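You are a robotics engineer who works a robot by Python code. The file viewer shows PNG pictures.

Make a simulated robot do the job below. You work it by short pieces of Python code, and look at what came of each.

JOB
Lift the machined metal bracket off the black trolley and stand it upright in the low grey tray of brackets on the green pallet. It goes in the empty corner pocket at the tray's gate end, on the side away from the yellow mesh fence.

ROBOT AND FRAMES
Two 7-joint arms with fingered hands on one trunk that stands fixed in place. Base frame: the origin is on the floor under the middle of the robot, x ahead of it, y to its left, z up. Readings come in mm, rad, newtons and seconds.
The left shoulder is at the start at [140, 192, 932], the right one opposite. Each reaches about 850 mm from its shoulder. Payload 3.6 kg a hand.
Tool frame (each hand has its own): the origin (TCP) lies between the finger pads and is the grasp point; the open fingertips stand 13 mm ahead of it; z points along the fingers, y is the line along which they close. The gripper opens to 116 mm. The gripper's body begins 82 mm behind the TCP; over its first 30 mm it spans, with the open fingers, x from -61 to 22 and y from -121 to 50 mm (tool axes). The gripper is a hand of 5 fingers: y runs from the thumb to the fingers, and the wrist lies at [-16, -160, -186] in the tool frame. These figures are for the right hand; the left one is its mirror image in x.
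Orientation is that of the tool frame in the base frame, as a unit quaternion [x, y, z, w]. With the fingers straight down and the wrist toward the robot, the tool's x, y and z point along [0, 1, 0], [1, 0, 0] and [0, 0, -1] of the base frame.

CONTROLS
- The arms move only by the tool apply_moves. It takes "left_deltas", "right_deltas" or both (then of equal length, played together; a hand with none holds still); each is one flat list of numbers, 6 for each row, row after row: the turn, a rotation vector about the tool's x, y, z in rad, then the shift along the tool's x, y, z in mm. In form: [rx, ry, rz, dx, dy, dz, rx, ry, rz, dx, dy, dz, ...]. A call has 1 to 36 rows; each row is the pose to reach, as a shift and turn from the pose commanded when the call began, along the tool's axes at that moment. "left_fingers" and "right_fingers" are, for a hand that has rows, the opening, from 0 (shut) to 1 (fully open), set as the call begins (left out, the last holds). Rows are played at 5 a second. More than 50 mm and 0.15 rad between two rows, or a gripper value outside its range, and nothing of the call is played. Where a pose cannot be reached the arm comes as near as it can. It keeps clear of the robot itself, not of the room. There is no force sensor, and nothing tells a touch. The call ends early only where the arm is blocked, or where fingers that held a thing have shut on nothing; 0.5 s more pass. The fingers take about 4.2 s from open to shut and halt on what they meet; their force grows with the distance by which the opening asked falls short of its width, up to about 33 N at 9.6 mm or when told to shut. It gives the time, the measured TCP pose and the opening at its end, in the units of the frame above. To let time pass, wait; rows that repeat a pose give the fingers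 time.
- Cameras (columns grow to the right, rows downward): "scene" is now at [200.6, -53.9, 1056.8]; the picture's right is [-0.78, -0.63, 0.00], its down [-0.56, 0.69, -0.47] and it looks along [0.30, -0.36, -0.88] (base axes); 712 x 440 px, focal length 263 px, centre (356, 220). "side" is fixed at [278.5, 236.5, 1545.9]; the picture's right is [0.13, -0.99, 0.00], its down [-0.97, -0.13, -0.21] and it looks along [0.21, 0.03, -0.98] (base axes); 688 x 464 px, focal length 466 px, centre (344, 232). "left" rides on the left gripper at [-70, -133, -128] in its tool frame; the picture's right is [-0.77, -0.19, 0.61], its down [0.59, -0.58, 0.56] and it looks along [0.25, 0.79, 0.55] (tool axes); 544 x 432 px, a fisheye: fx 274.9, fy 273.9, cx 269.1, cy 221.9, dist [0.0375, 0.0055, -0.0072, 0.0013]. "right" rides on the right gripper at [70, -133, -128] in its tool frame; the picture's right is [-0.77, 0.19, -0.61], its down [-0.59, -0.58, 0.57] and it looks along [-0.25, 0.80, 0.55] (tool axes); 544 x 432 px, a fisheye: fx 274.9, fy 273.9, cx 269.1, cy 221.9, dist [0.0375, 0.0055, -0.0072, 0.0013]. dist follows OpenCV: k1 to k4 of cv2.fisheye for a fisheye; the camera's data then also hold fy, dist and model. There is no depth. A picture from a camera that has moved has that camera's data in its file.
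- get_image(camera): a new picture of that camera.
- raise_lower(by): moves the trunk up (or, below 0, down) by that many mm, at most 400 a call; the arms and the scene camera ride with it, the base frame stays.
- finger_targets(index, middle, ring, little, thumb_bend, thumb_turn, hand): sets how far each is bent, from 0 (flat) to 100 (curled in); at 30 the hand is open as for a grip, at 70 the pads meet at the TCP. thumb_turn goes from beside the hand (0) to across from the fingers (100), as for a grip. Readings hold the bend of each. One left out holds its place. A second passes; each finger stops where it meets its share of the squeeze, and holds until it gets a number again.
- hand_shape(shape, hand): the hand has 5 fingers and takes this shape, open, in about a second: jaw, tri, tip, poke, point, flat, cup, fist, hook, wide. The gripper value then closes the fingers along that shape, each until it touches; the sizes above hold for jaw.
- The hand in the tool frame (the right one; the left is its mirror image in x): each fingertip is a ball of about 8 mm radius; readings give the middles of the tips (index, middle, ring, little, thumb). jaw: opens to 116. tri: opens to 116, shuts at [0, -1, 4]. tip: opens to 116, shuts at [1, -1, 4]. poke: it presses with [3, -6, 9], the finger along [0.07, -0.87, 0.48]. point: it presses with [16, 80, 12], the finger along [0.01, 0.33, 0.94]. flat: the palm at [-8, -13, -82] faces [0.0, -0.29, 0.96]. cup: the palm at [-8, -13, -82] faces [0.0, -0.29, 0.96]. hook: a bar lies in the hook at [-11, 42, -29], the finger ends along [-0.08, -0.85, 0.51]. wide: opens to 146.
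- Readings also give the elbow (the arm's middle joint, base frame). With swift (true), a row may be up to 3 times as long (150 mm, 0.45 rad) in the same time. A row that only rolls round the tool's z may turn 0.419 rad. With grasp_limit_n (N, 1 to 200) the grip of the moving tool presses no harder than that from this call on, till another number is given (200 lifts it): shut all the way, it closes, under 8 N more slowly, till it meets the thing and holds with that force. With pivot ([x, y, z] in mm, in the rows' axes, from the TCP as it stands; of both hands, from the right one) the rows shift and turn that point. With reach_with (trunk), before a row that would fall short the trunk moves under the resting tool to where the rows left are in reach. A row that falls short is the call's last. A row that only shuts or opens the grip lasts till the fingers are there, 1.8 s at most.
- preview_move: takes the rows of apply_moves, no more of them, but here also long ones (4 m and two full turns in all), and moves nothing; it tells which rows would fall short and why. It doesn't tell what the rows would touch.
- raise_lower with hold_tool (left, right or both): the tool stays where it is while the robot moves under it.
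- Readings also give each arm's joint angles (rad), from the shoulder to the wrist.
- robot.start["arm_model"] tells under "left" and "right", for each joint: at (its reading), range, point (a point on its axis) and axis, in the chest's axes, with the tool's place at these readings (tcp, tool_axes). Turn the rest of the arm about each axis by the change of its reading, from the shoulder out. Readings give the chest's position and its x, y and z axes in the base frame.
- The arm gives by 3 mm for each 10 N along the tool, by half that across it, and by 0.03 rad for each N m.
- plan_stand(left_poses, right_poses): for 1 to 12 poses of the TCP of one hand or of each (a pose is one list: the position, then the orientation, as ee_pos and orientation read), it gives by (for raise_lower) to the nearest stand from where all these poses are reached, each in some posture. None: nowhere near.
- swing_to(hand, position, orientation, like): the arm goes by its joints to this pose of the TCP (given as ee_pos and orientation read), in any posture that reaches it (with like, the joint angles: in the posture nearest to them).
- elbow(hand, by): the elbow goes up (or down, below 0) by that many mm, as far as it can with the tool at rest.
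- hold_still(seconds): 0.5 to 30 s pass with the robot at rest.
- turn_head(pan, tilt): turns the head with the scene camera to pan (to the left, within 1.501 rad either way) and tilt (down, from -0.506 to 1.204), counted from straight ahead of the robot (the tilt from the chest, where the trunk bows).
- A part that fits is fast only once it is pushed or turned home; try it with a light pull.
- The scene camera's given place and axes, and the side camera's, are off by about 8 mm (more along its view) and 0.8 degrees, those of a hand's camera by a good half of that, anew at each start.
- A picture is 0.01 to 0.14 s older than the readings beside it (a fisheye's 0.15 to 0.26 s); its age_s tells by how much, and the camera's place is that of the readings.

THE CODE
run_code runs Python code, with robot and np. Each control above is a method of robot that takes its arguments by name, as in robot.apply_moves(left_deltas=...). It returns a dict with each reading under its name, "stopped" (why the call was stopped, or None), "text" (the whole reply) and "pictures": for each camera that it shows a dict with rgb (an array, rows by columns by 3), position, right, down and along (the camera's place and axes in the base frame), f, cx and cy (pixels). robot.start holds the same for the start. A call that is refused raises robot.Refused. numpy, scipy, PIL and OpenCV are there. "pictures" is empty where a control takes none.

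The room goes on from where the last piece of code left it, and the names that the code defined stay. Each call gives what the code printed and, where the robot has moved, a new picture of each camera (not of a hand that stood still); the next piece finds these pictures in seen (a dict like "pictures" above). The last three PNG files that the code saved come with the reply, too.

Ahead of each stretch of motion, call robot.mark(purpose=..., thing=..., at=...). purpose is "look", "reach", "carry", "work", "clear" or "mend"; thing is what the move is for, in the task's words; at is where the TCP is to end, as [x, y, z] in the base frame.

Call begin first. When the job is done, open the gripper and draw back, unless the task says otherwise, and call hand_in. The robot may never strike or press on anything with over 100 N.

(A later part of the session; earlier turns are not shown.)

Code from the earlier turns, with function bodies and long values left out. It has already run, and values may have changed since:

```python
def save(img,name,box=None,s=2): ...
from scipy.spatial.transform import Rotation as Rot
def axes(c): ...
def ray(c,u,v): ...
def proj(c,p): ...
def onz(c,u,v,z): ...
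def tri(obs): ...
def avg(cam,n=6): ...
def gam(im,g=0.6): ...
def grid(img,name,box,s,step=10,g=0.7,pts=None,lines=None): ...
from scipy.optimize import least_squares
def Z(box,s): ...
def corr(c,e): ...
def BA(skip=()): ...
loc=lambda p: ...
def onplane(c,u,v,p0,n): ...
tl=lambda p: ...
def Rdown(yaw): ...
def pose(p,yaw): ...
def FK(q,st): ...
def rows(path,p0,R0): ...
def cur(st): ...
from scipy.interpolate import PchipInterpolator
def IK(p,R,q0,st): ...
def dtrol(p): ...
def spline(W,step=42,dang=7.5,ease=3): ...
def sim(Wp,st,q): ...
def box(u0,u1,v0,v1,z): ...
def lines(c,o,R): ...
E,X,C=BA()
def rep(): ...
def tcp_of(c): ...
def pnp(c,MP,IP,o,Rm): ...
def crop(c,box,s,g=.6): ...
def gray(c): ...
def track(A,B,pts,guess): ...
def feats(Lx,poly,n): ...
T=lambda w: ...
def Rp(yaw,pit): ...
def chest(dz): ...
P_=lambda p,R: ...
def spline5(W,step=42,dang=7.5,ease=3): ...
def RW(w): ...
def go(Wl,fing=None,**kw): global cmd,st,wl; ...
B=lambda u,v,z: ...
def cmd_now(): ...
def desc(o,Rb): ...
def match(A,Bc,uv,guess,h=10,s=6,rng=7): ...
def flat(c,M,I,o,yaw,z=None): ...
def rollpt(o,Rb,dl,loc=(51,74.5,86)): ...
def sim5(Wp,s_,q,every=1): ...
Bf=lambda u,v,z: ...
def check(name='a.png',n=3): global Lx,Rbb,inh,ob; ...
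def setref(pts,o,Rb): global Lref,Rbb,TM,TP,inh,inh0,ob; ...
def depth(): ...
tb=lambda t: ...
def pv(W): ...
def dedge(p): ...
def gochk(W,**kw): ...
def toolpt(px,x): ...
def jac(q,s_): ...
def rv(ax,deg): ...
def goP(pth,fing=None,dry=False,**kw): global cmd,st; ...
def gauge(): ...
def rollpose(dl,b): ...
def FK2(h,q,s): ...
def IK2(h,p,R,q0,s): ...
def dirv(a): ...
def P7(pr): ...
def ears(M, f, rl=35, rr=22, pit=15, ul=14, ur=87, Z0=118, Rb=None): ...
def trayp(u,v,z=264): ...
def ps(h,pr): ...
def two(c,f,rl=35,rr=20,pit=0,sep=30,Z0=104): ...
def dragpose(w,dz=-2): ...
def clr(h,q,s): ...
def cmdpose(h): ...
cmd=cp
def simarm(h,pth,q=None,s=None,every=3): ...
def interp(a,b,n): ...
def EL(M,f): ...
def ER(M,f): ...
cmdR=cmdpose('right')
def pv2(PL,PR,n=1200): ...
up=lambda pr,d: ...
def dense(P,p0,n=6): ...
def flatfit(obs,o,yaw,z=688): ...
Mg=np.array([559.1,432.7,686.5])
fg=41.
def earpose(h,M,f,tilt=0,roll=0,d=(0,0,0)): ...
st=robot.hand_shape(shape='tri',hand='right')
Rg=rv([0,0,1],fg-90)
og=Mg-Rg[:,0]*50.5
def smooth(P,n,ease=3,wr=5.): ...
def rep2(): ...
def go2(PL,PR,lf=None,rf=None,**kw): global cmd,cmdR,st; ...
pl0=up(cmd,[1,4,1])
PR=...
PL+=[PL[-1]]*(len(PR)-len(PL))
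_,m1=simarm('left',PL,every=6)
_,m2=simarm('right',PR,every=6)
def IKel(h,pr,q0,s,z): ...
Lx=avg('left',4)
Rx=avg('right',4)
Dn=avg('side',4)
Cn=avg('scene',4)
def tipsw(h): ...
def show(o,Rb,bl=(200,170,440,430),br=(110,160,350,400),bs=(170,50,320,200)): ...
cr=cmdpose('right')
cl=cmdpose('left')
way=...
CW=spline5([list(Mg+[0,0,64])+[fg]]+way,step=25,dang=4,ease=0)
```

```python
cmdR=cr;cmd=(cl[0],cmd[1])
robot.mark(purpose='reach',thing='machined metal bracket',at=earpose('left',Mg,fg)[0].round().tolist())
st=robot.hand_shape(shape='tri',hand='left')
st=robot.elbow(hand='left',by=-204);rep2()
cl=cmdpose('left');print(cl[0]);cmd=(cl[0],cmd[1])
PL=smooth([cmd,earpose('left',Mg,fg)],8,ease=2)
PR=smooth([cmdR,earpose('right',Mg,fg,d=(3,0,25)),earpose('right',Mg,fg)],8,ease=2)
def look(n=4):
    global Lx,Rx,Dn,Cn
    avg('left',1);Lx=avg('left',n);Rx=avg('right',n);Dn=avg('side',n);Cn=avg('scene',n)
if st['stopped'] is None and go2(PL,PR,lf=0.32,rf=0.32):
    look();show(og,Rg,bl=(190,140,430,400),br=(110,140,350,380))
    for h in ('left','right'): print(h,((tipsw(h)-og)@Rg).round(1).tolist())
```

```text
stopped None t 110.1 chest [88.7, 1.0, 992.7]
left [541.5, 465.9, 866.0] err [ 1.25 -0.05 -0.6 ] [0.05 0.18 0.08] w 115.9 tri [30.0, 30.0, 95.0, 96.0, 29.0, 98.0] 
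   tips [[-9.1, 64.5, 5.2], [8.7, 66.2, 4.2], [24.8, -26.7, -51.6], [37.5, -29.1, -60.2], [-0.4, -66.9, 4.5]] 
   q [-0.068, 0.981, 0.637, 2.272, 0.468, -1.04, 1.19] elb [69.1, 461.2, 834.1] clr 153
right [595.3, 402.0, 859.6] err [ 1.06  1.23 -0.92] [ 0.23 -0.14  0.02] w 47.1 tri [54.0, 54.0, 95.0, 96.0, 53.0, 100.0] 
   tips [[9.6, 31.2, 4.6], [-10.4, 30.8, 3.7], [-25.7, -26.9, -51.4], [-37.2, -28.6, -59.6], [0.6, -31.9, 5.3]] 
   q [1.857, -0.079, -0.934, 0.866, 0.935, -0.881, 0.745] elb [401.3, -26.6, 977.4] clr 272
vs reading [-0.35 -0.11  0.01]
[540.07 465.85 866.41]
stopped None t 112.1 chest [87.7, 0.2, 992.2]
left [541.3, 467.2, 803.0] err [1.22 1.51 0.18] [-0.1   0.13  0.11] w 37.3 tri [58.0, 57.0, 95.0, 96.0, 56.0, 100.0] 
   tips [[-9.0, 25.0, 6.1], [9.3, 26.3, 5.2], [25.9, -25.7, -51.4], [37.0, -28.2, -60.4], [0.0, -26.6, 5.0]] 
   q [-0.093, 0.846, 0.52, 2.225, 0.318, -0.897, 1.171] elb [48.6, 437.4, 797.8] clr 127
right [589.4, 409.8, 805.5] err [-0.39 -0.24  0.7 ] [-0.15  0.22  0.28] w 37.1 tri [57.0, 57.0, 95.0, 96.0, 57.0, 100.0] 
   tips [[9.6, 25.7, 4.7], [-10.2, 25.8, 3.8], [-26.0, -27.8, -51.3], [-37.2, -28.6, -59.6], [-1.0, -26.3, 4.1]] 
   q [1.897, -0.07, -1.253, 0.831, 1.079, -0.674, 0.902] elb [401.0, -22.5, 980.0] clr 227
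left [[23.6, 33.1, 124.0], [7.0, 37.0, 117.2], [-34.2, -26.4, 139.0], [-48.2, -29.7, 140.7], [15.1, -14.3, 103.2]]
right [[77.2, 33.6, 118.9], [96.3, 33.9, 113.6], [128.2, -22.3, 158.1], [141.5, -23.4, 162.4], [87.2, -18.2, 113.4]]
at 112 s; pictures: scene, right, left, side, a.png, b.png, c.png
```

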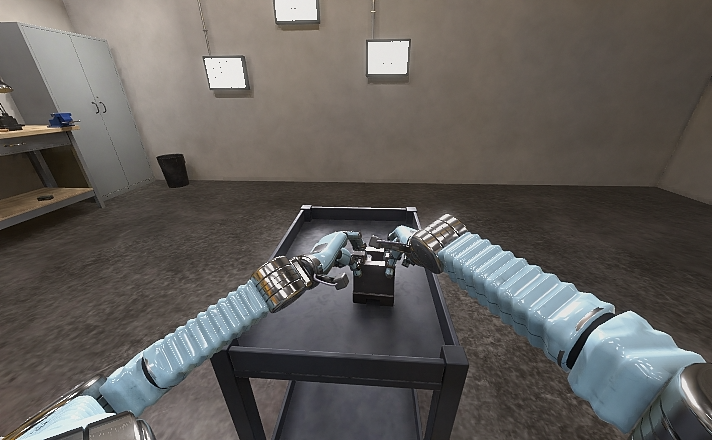

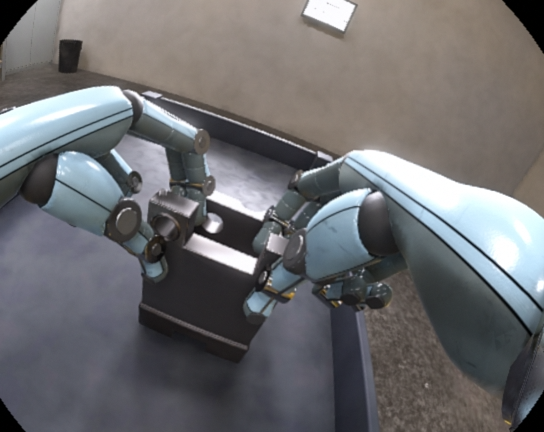

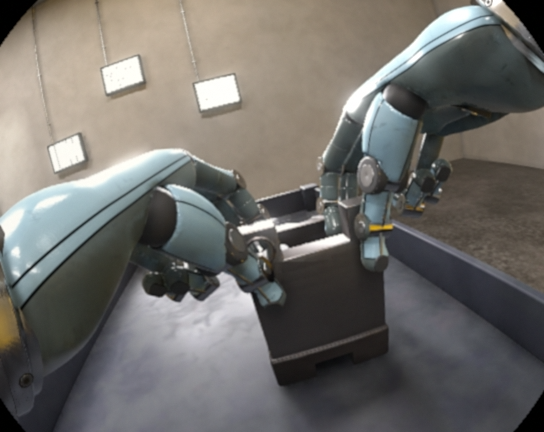

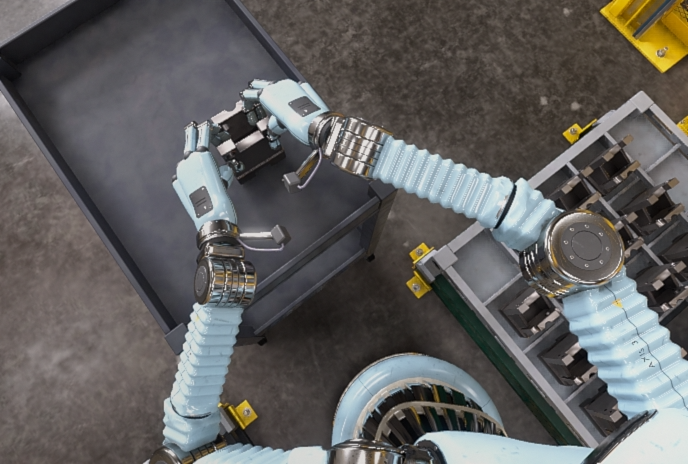

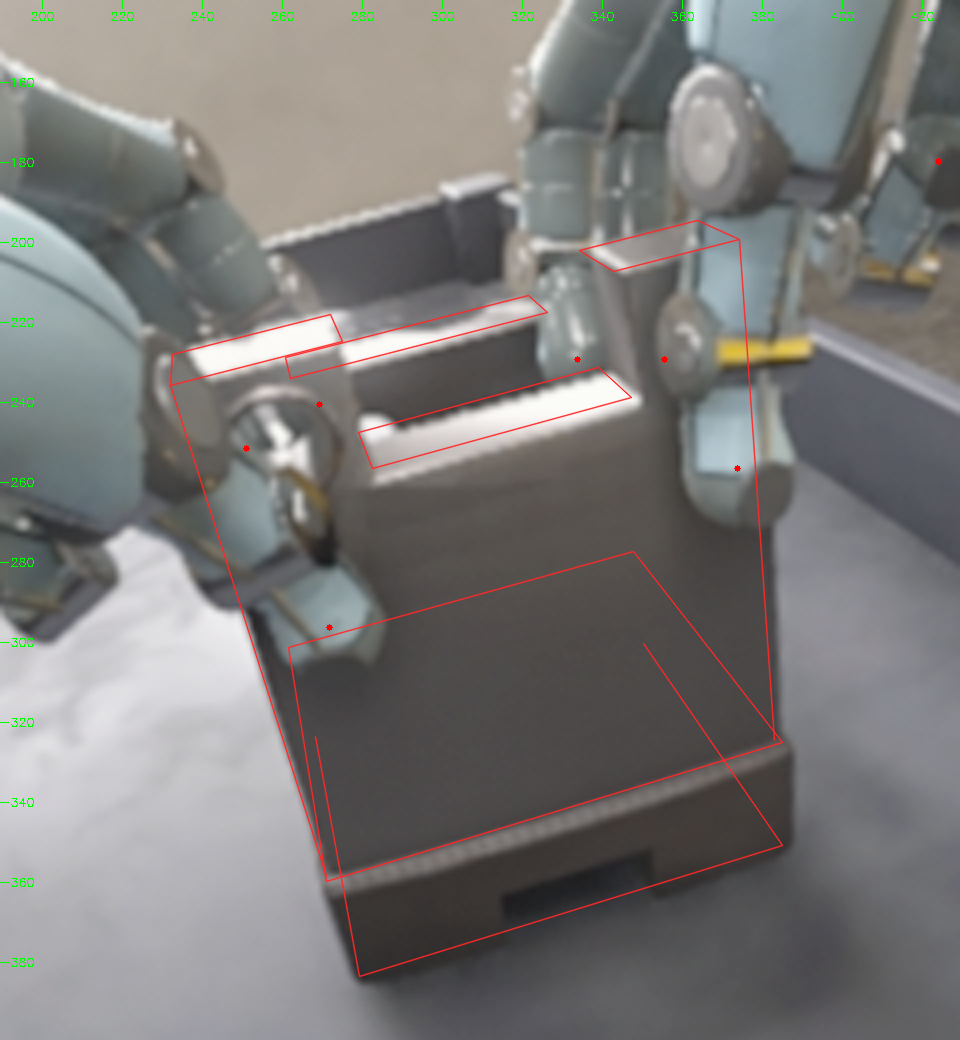

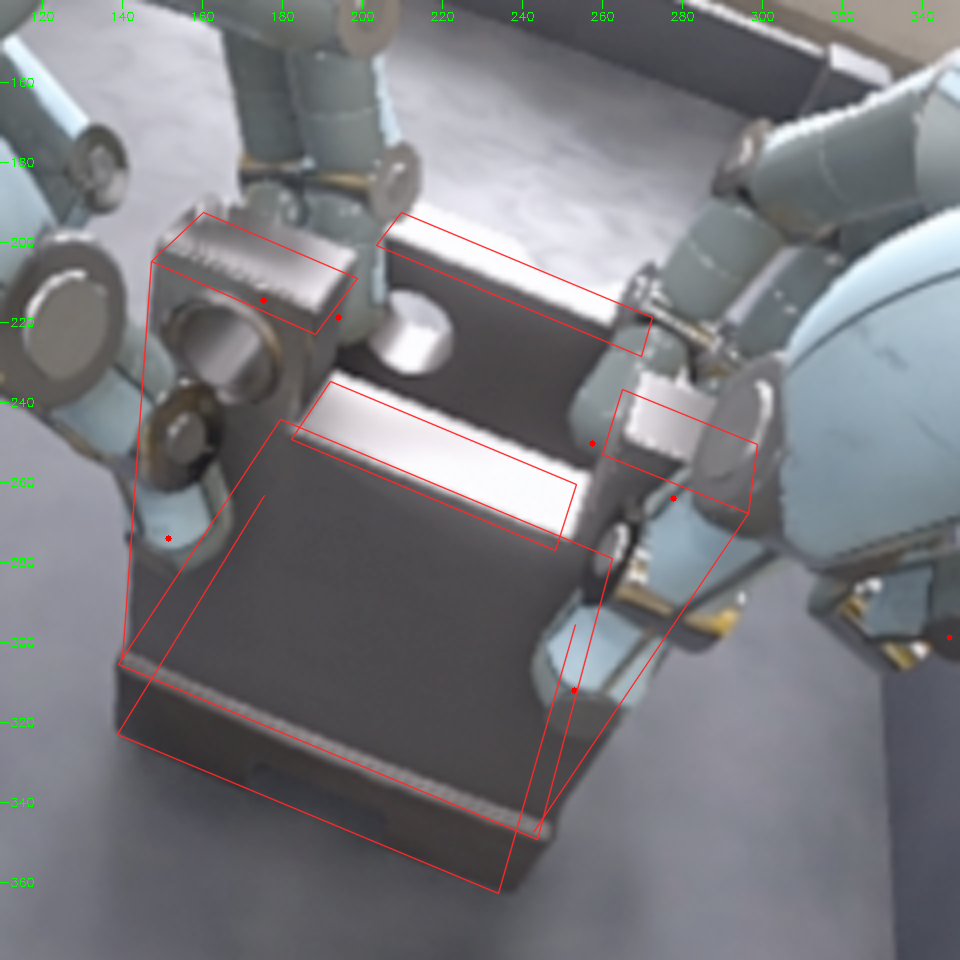

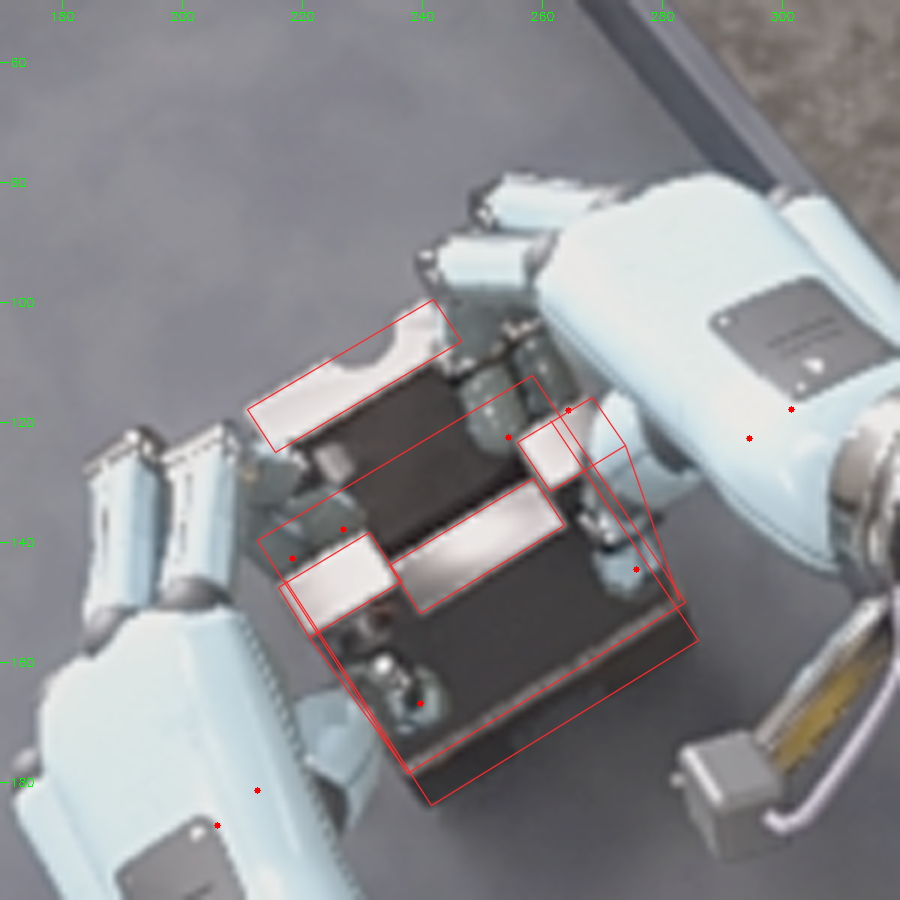

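```python
EP=dict(left=(15,-28,20,111),right=(88,18,5,112))
PL=smooth([cmd,earpose('left',Mg,fg,d=(0,-1,0))],2,ease=0);PR=smooth([cmdR,earpose('right',Mg,fg)],2,ease=0)
PL+=[PL[-1]]*6;PR+=[PR[-1]]*6
print(pv2(PL[:2]+[earpose('left',w[:3],w[3]) for w in way],PR[:2]+[earpose('right',w[:3],w[3]) for w in way]))
robot.mark(purpose='reach',thing='machined metal bracket',at=PL[-1][0].round().tolist())
if go2(PL,PR,lf=0,rf=0):
    look();show(og,Rg,bl=(190,140,430,400),br=(110,140,350,380))
    for h in ('left','right'): print(h,((tipsw(h)-og)@Rg).round(1).tolist())
    gauge()
```

```text
every row is in reach
stopped None t 114.2 chest [88.4, 0.9, 994.0]
left [539.4, 466.3, 800.9] err [0.07 1.26 0.08] [0.11 0.31 0.04] w 9.4 tri [66.0, 69.0, 100.0, 100.0, 67.0, 100.0] 
   tips [[-9.9, 13.1, 5.4], [9.2, 11.4, 4.0], [25.2, -28.4, -60.5], [37.0, -28.9, -68.3], [0.4, -17.3, 5.2]] 
   q [-0.096, 0.838, 0.511, 2.229, 0.307, -0.897, 1.171] elb [46.4, 430.4, 797.3] clr 127
right [591.7, 410.7, 803.0] err [1.02 1.88 0.71] [-0.15  0.35  0.39] w 6.9 tri [69.0, 70.0, 100.0, 100.0, 65.0, 100.0] 
   tips [[9.8, 9.0, 5.5], [-12.7, 9.4, 5.0], [-25.0, -27.9, -60.2], [-37.2, -28.6, -69.1], [0.8, -18.4, 4.7]] 
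   q [1.908, -0.044, -1.335, 0.873, 1.056, -0.611, 1.0] elb [403.4, -26.2, 987.2] clr 219
left [[23.5, 19.5, 118.7], [5.9, 20.6, 110.9], [-38.3, -33.7, 144.1], [-52.3, -34.7, 145.3], [14.3, -7.5, 104.0]]
right [[77.5, 19.4, 115.2], [99.0, 20.2, 108.6], [131.0, -22.2, 163.1], [145.3, -23.4, 167.6], [86.1, -7.8, 110.7]]
gauge 0.9 side 0.0 [ 195.2   77.1 1169.6] [0.2914, 0.0009, 0.9566]
at 114 s; pictures: scene, right, left, side, a.png, b.png, c.png
```

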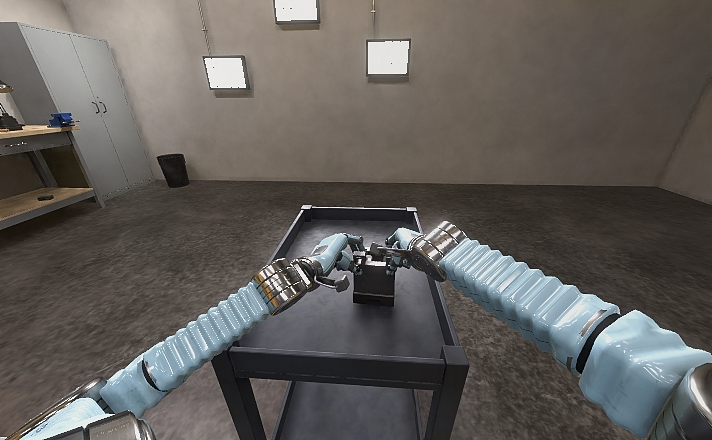

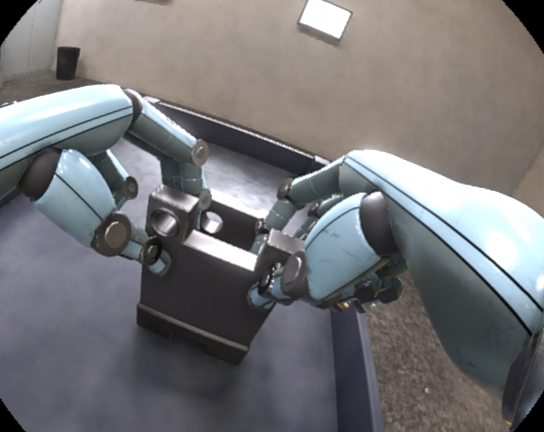

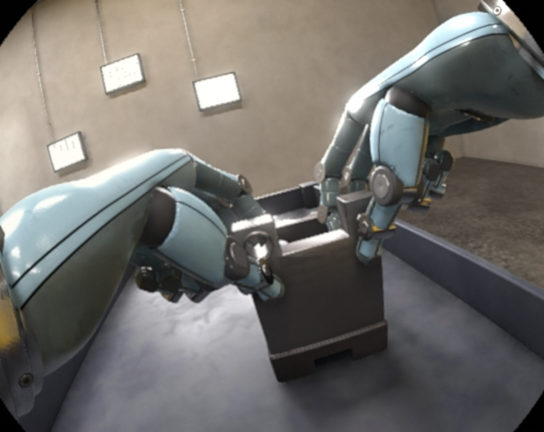

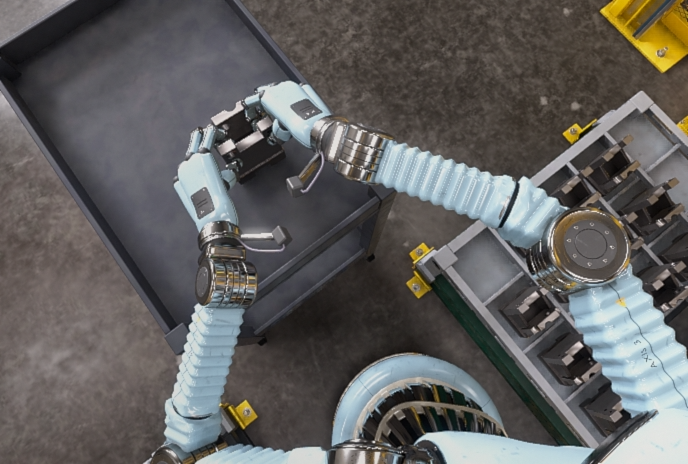

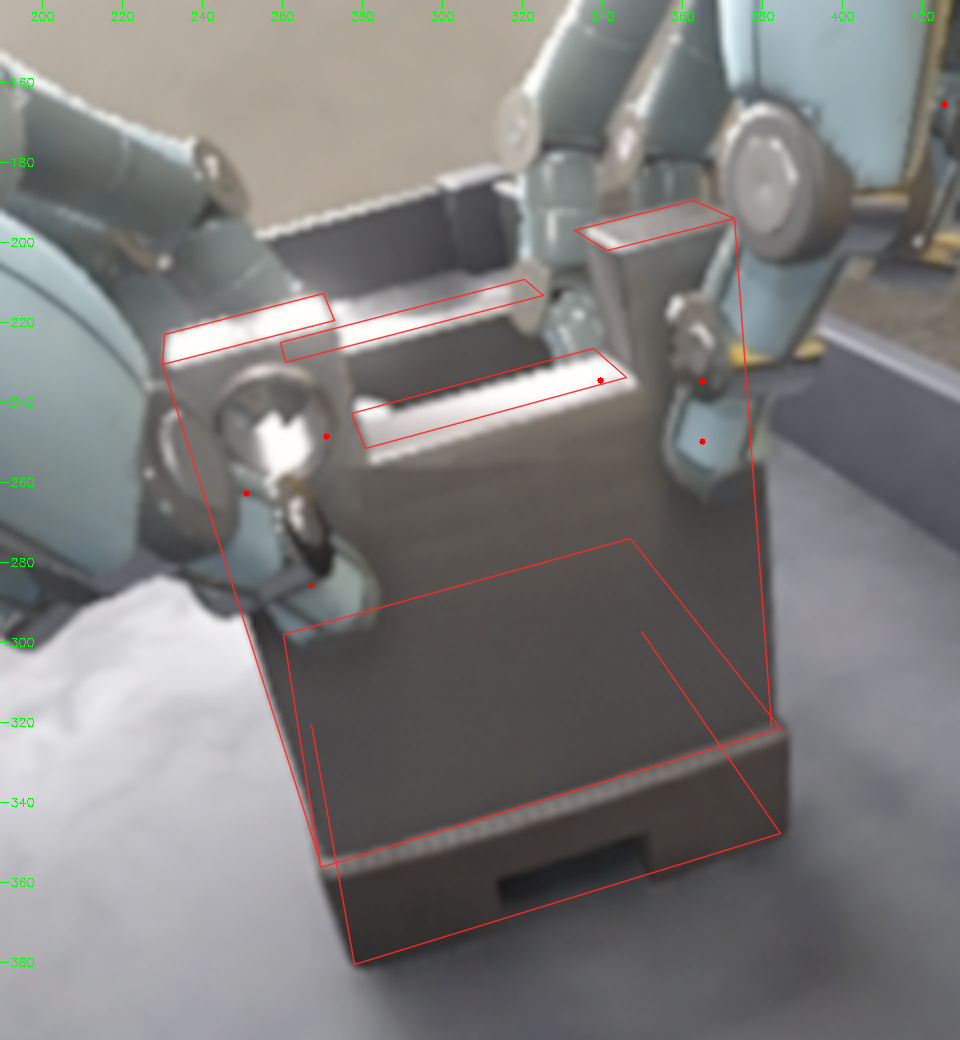

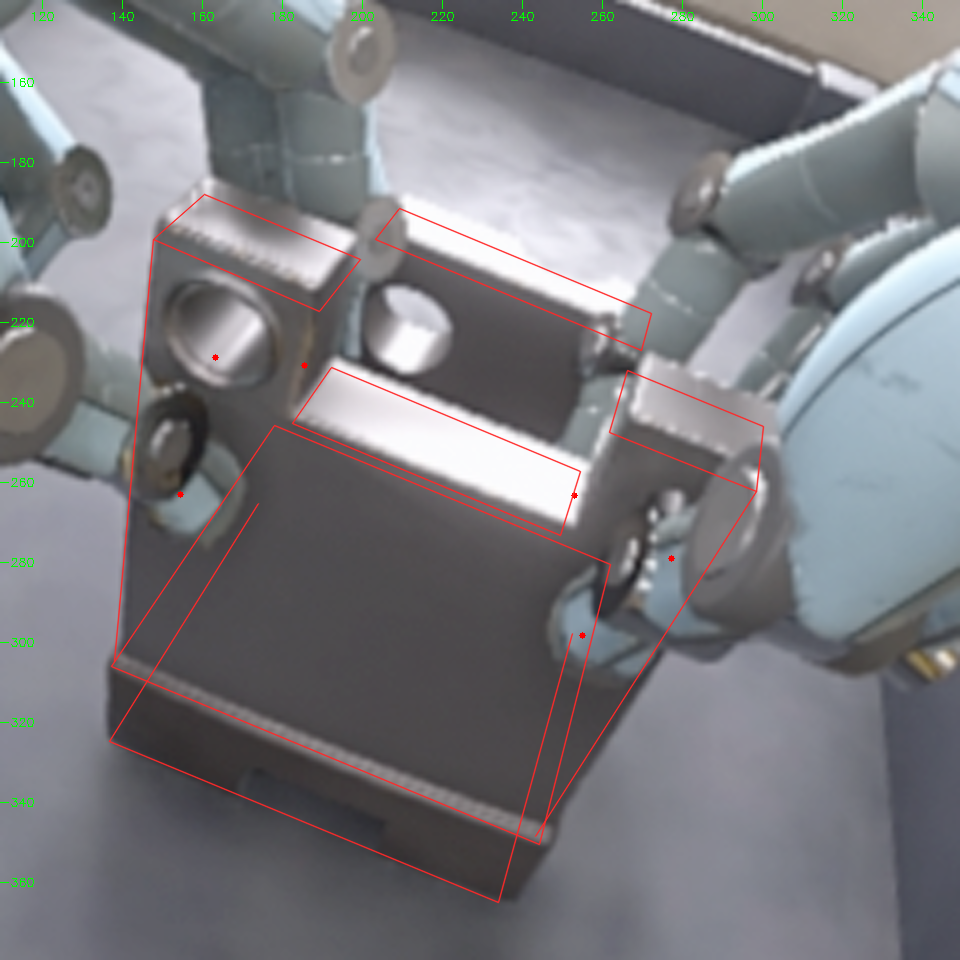

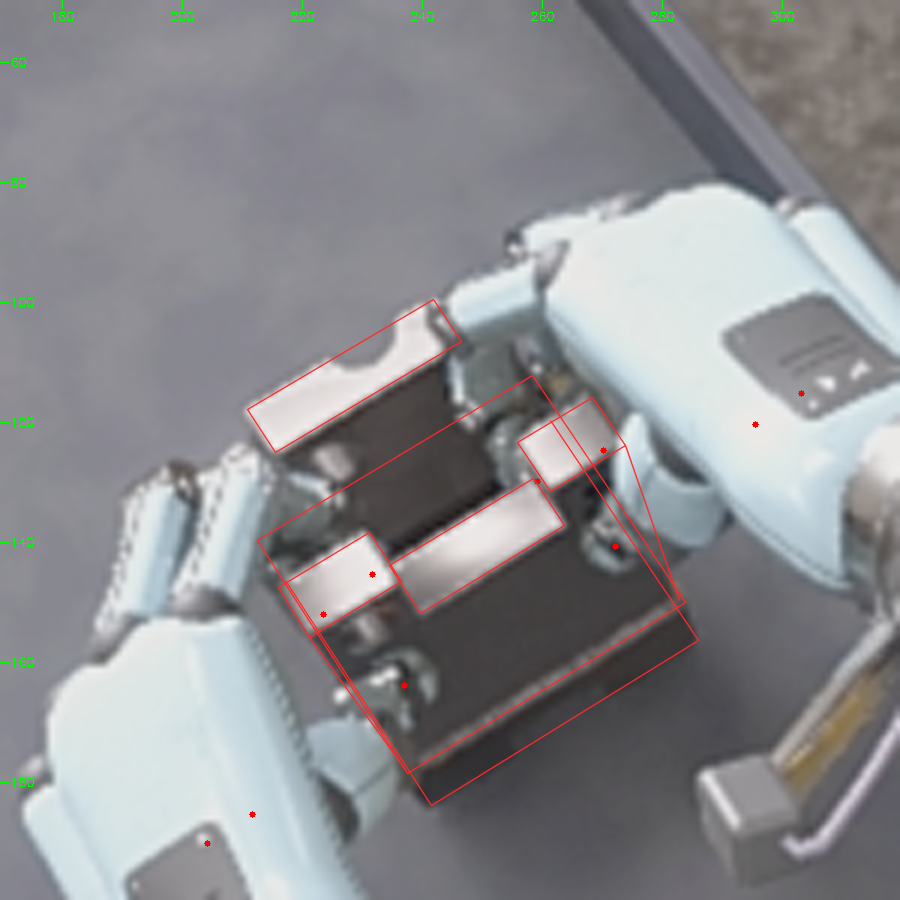

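```python
L0g,R0g=Lx,Rx;st0=st;GL,GR=cmd,cmdR
Fv=dirv(fg)
PL=smooth([cmd,up(cmd,Fv*8+[0,0,28])],11,ease=1);PR=smooth([cmdR,up(cmdR,Fv*8+[0,0,30])],11,ease=1)
robot.mark(purpose='carry',thing='machined metal bracket',at=PL[-1][0].round().tolist())
if go2(PL,PR):
    look();gauge()
    grid(Lx['rgb'],'a.png',(190,140,430,400),4,20,g=0.65);grid(Rx['rgb'],'b.png',(110,140,350,380),4,20,g=0.65);grid(Cn['rgb'],'c.png',(325,215,425,315),10,10,g=0.6)
```

```text
stopped None t 116.9 chest [92.4, 3.6, 992.3]
left [547.1, 473.0, 821.8] err [ 1.74  2.71 -7.02] [ 1.34  0.51 -0.6 ] w 7.7 tri [65.0, 68.0, 100.0, 100.0, 67.0, 100.0] 
   tips [[-9.1, 13.2, 7.1], [10.3, 10.0, 5.8], [25.7, -24.0, -65.0], [37.9, -27.0, -72.1], [0.3, -18.3, 5.5]] 
   q [-0.072, 0.922, 0.562, 2.229, 0.401, -0.974, 1.176] elb [59.2, 453.0, 816.9] clr 135
right [599.4, 417.0, 821.5] err [  2.68   2.93 -10.79] [0.63 0.23 0.77] w 5.6 tri [69.0, 70.0, 100.0, 100.0, 65.0, 100.0] 
   tips [[9.2, 8.7, 6.1], [-11.9, 7.7, 6.2], [-26.4, -25.5, -65.4], [-37.7, -27.0, -72.1], [0.3, -19.4, 4.0]] 
   q [2.053, -0.04, -1.491, 0.817, 1.314, -0.545, 0.976] elb [397.1, -17.5, 1016.8] clr 243
gauge 5.9 side -0.6 [ 200.    80.6 1167. ] [0.2971, 0.0039, 0.9548]
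at 117 s; pictures: scene, right, left, side, a.png, b.png, c.png
```

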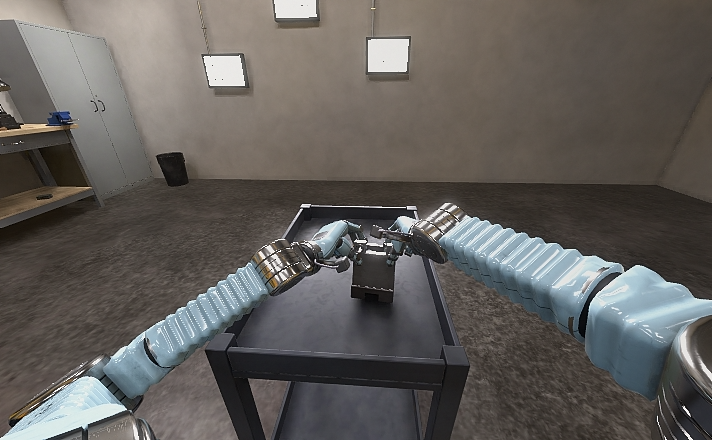

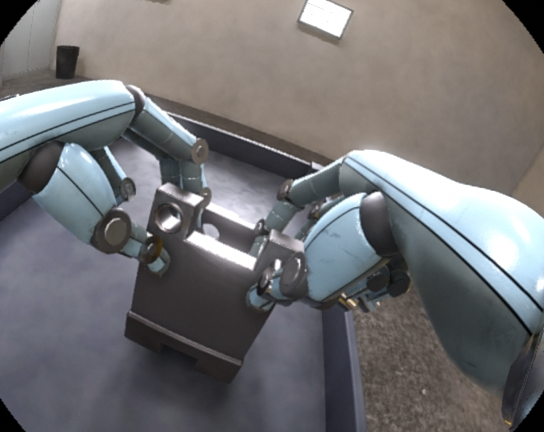

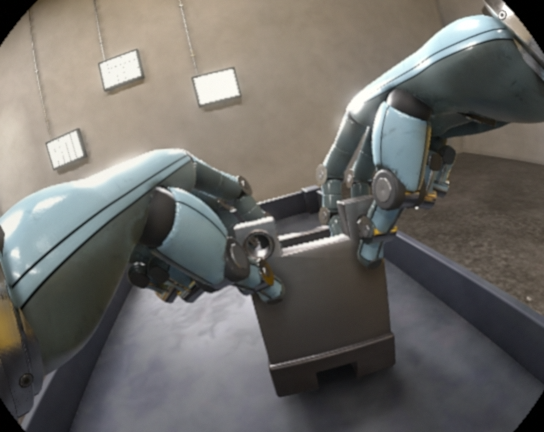

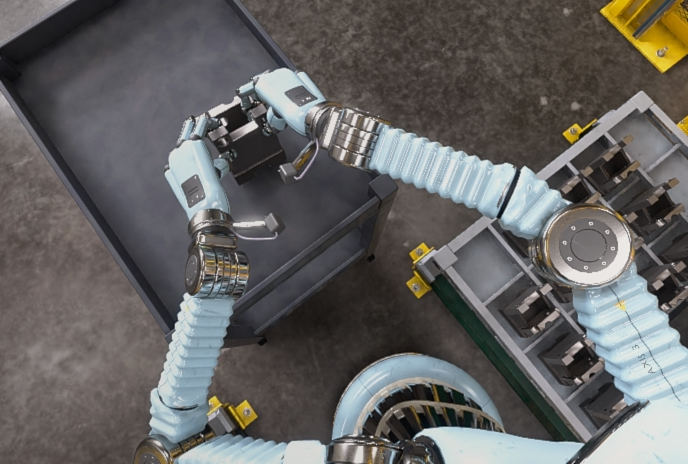

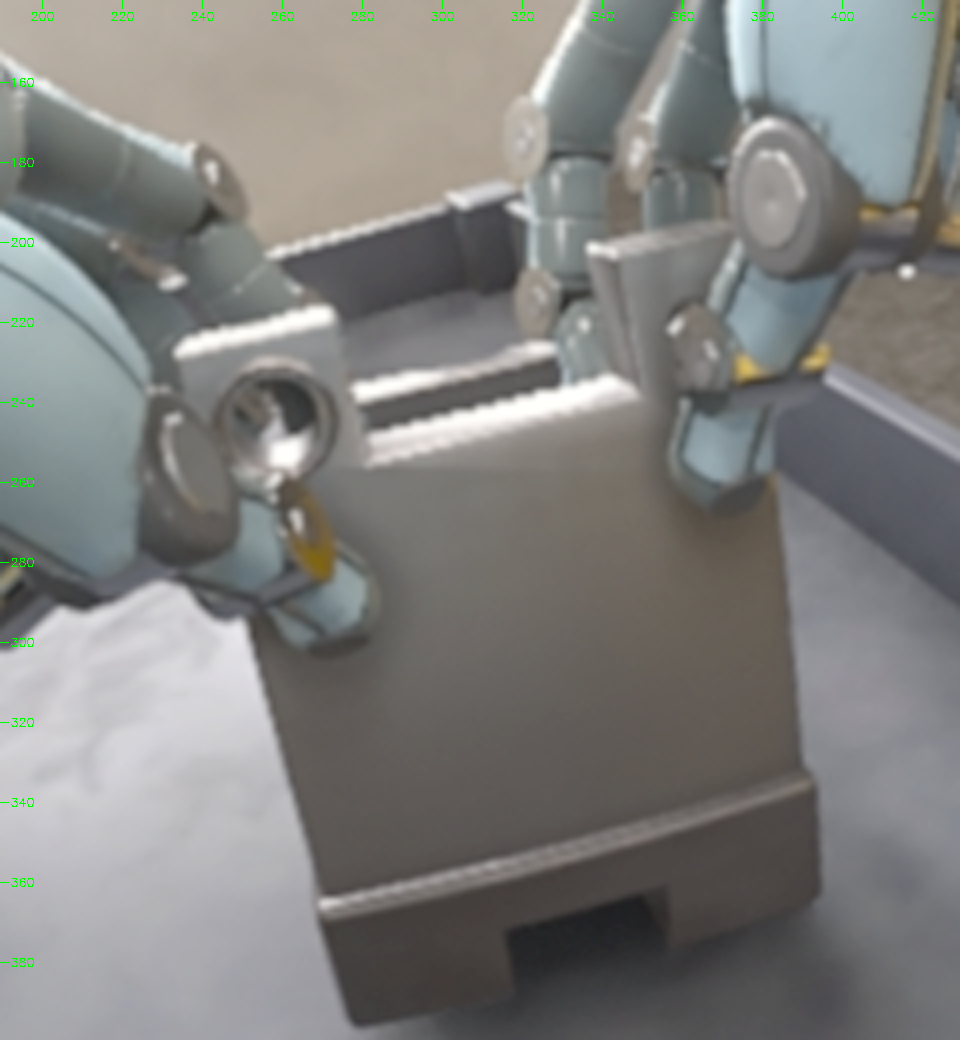

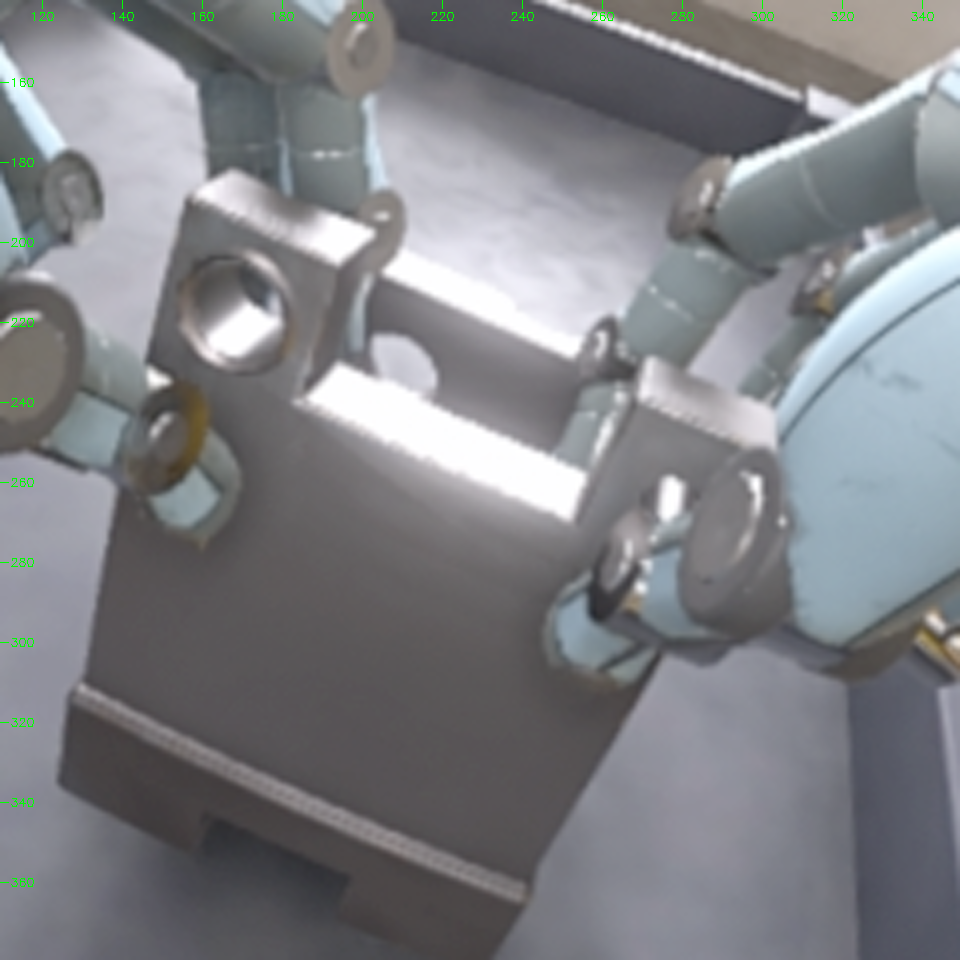

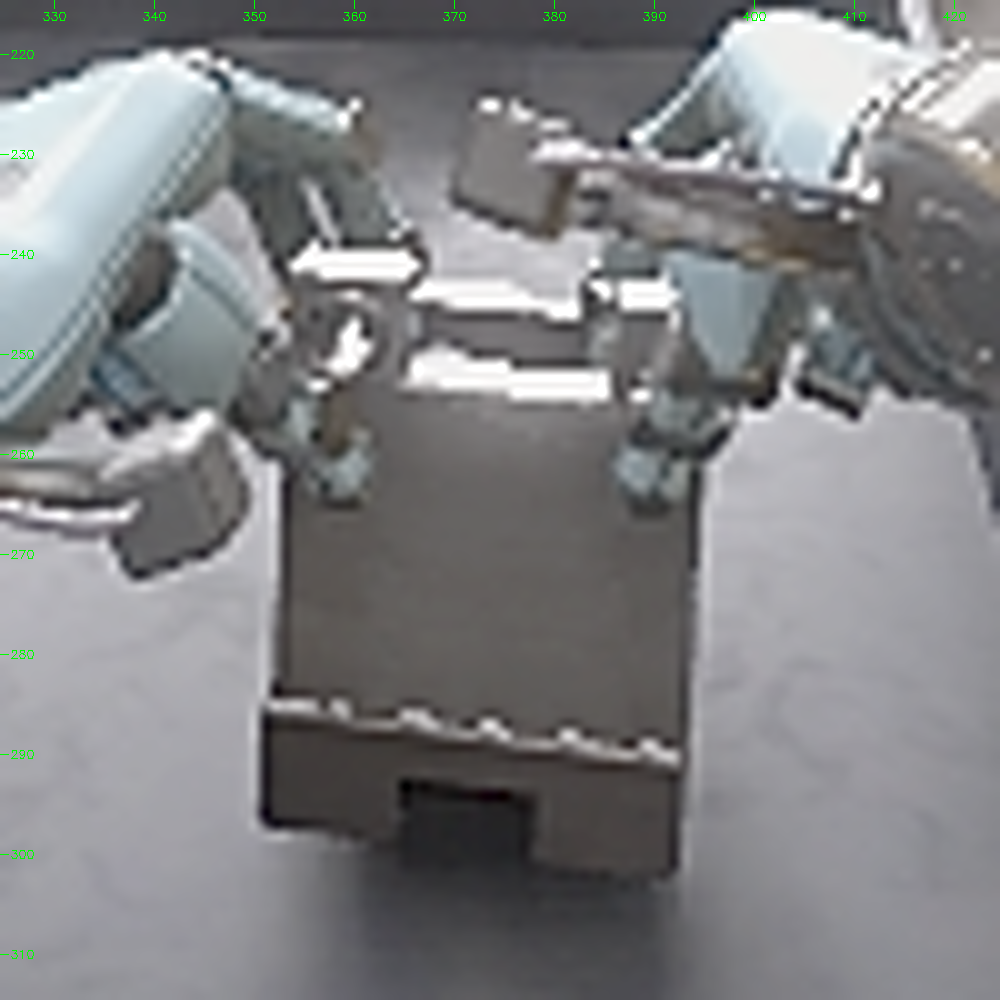

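```python
l2=Z((190,140,430,400),4)
M2=np.array([(0,0,146),(29,0,146),(29,0,121.5),(76.3,0,121.5),(76.3,0,146),(0,-1.5,32.5),(101.8,-1.5,32.5),(0,-1.5,0),(101.8,-1.5,0),(13.5,0,131.6)])
I2_=np.array([l2(*p_) for p_ in [(177,358),(335,322),(366,466),(641,398),(617,250),(320,912),(815,782),(353,1027),(821,897),(274,420)]])
c=corr(Lx,E['left']);ob,Rbb=pnp(c,M2,I2_,og,Rg);desc(ob,Rbb)
ex_=[(onplane(c,*l2(*p_),ob-1.5*Rbb[:,1],Rbb[:,1])-ob)@Rbb for p_ in ((507,931),(665,888))];print(ex_)
M2=np.r_[M2,ex_]
for h in ('left','right'): print(h,((tipsw(h)-ob)@Rbb).round(1)[[0,1,4]].tolist())
pL,RL=tcp_of(Lx);REF=(Lx,proj(c,M2@Rbb.T+ob));inh=inh0=((ob-pL)@RL,RL.T@Rbb)
def check2(save=True):
    global ob,Rbb,inh
    look(3);c=corr(Lx,E['left']);p,R=tcp_of(Lx);o=p+R@inh[0];Rb=R@inh[1]
    N=track(REF[0],Lx,REF[1],proj(c,M2@Rb.T+o))
    s=least_squares(lambda x:(proj(c,M2@(Rot.from_rotvec(x[3:]/100).as_matrix()@Rb).T+o+x[:3])-N).ravel(),np.zeros(6),loss='cauchy')
    ob=o+s.x[:3];Rbb=Rot.from_rotvec(s.x[3:]/100).as_matrix()@Rb;inh=((ob-p)@R,R.T@Rbb);print('cost %.1f'%s.cost);desc(ob,Rbb)
    for h in ('left','right'): print(h,((tipsw(h)-ob)@Rbb).round(1)[[0,1,4]].tolist())
    if save: grid(Lx['rgb'],'a.png',(190,140,430,410),4,20,g=0.65,pts=proj(c,M2@Rbb.T+ob));grid(Rx['rgb'],'b.png',(110,140,350,400),4,20,g=0.65)
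# the grip before the lift, by the same measure
c0_=corr(L0g,E['left']);N=track(REF[0],L0g,REF[1],proj(c0_,M2@Rg.T+og)+[1,1.5]);o0_,R0b=pnp(c0_,M2,N,og,Rg);desc(o0_,R0b)
for h in ('left','right'): print(h,((np.array(st0[h+'_fingertips'])@Rot.from_quat(st0[h+'_orientation']).as_matrix().T+st0[h+'_ee_pos']-o0_)@R0b).round(1)[[0,1,4]].tolist())
```

```text
rms 1.0
bracket yaw 38.8  v-slope -9.6  u-slope -1.0 corner z [695.94 711.35 709.58 694.17] [516.3  465.85 711.1 ]
[array([34.73, -1.5 , 17.29]), array([67.95, -1.5 , 17.43])]
left [[22.5, 22.7, 118.7], [4.9, 22.9, 109.9], [14.8, -4.0, 101.1]]
right [[77.2, 24.1, 115.1], [97.3, 25.3, 108.8], [87.3, -2.7, 107.9]]
rms 13.27
bracket yaw 42.7  v-slope -1.6  u-slope -0.6 corner z [687.44 690.08 688.99 686.34] [521.16 466.18 690.04]
left [[22.7, 22.2, 116.1], [5.2, 24.0, 108.2], [12.8, -4.1, 100.5]]
right [[76.7, 20.6, 113.1], [98.3, 20.9, 106.8], [84.5, -6.7, 107.9]]
at 117 s; pictures: none, as the robot has not moved
```

```python
PL=smooth([cmd,up(cmd,[4,-2,25])],6,ease=1);PR=smooth([cmdR,up(cmdR,[4,-2,26])],6,ease=1)
robot.mark(purpose='carry',thing='machined metal bracket',at=PL[-1][0].round().tolist())
Rref=Rx
if go2(PL,PR):
    check2();gauge()
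    r2=Z((110,140,350,380),4);RP=np.array([r2(*p_) for p_ in [(648,360),(578,520),(233,313),(300,402),(530,895),(75,690)]])
    print('right cam flow',(track(Rref,Rx,RP,RP)-RP).round(1).tolist());print('left cam flow',(track(REF[0],Lx,REF[1],REF[1])-REF[1]).round(1).tolist())
```

```text
stopped None t 118.7 chest [92.3, 3.6, 992.3]
left [552.6, 471.3, 850.1] err [ 3.24  3.01 -3.72] [ 1.17  0.33 -0.43] w 7.7 tri [65.0, 68.0, 100.0, 100.0, 67.0, 100.0] 
   tips [[-9.1, 13.2, 7.1], [10.3, 10.0, 5.8], [25.7, -24.0, -65.0], [37.9, -27.0, -72.1], [-0.9, -18.4, 3.8]] 
   q [-0.042, 0.977, 0.6, 2.239, 0.457, -1.033, 1.185] elb [73.7, 461.3, 828.5] clr 142
right [603.3, 414.9, 853.5] err [ 2.58  2.83 -4.79] [0.52 0.35 0.13] w 5.5 tri [68.0, 70.0, 100.0, 100.0, 65.0, 100.0] 
   tips [[10.5, 8.5, 7.2], [-11.9, 7.7, 6.2], [-26.4, -25.5, -65.4], [-37.7, -27.0, -72.1], [0.3, -19.4, 4.0]] 
   q [2.084, -0.023, -1.431, 0.803, 1.374, -0.588, 0.888] elb [396.4, -22.2, 1028.7] clr 273
cost 14.1
bracket yaw 38.0  v-slope -10.6  u-slope 0.9 corner z [722.24 739.19 740.72 723.77] [520.97 461.   738.92]
left [[23.9, 23.4, 119.4], [6.0, 23.6, 111.1], [16.3, -4.1, 103.2]]
right [[76.1, 23.3, 116.9], [97.6, 25.3, 110.6], [88.2, -3.0, 109.4]]
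gauge 5.8 side -0.7 [ 199.9   80.5 1167.1] [0.297, 0.0039, 0.9549]
right cam flow [[-1.3, -0.4], [-0.8, -0.0], [-1.1, 2.3], [-1.0, 1.5], [2.3, 1.6], [2.1, 2.9]]
left cam flow [[-0.4, -0.2], [-1.1, -0.4], [-1.0, -0.9], [-0.4, -2.8], [-1.6, -3.0], [3.4, -0.2], [3.2, -3.0], [4.3, 0.3], [-2.5, -1.4], [-0.3, 0.3], [43.4, -8.7], [-53.3, 1.6]]
at 119 s; pictures: scene, right, left, side, a.png, b.png
```

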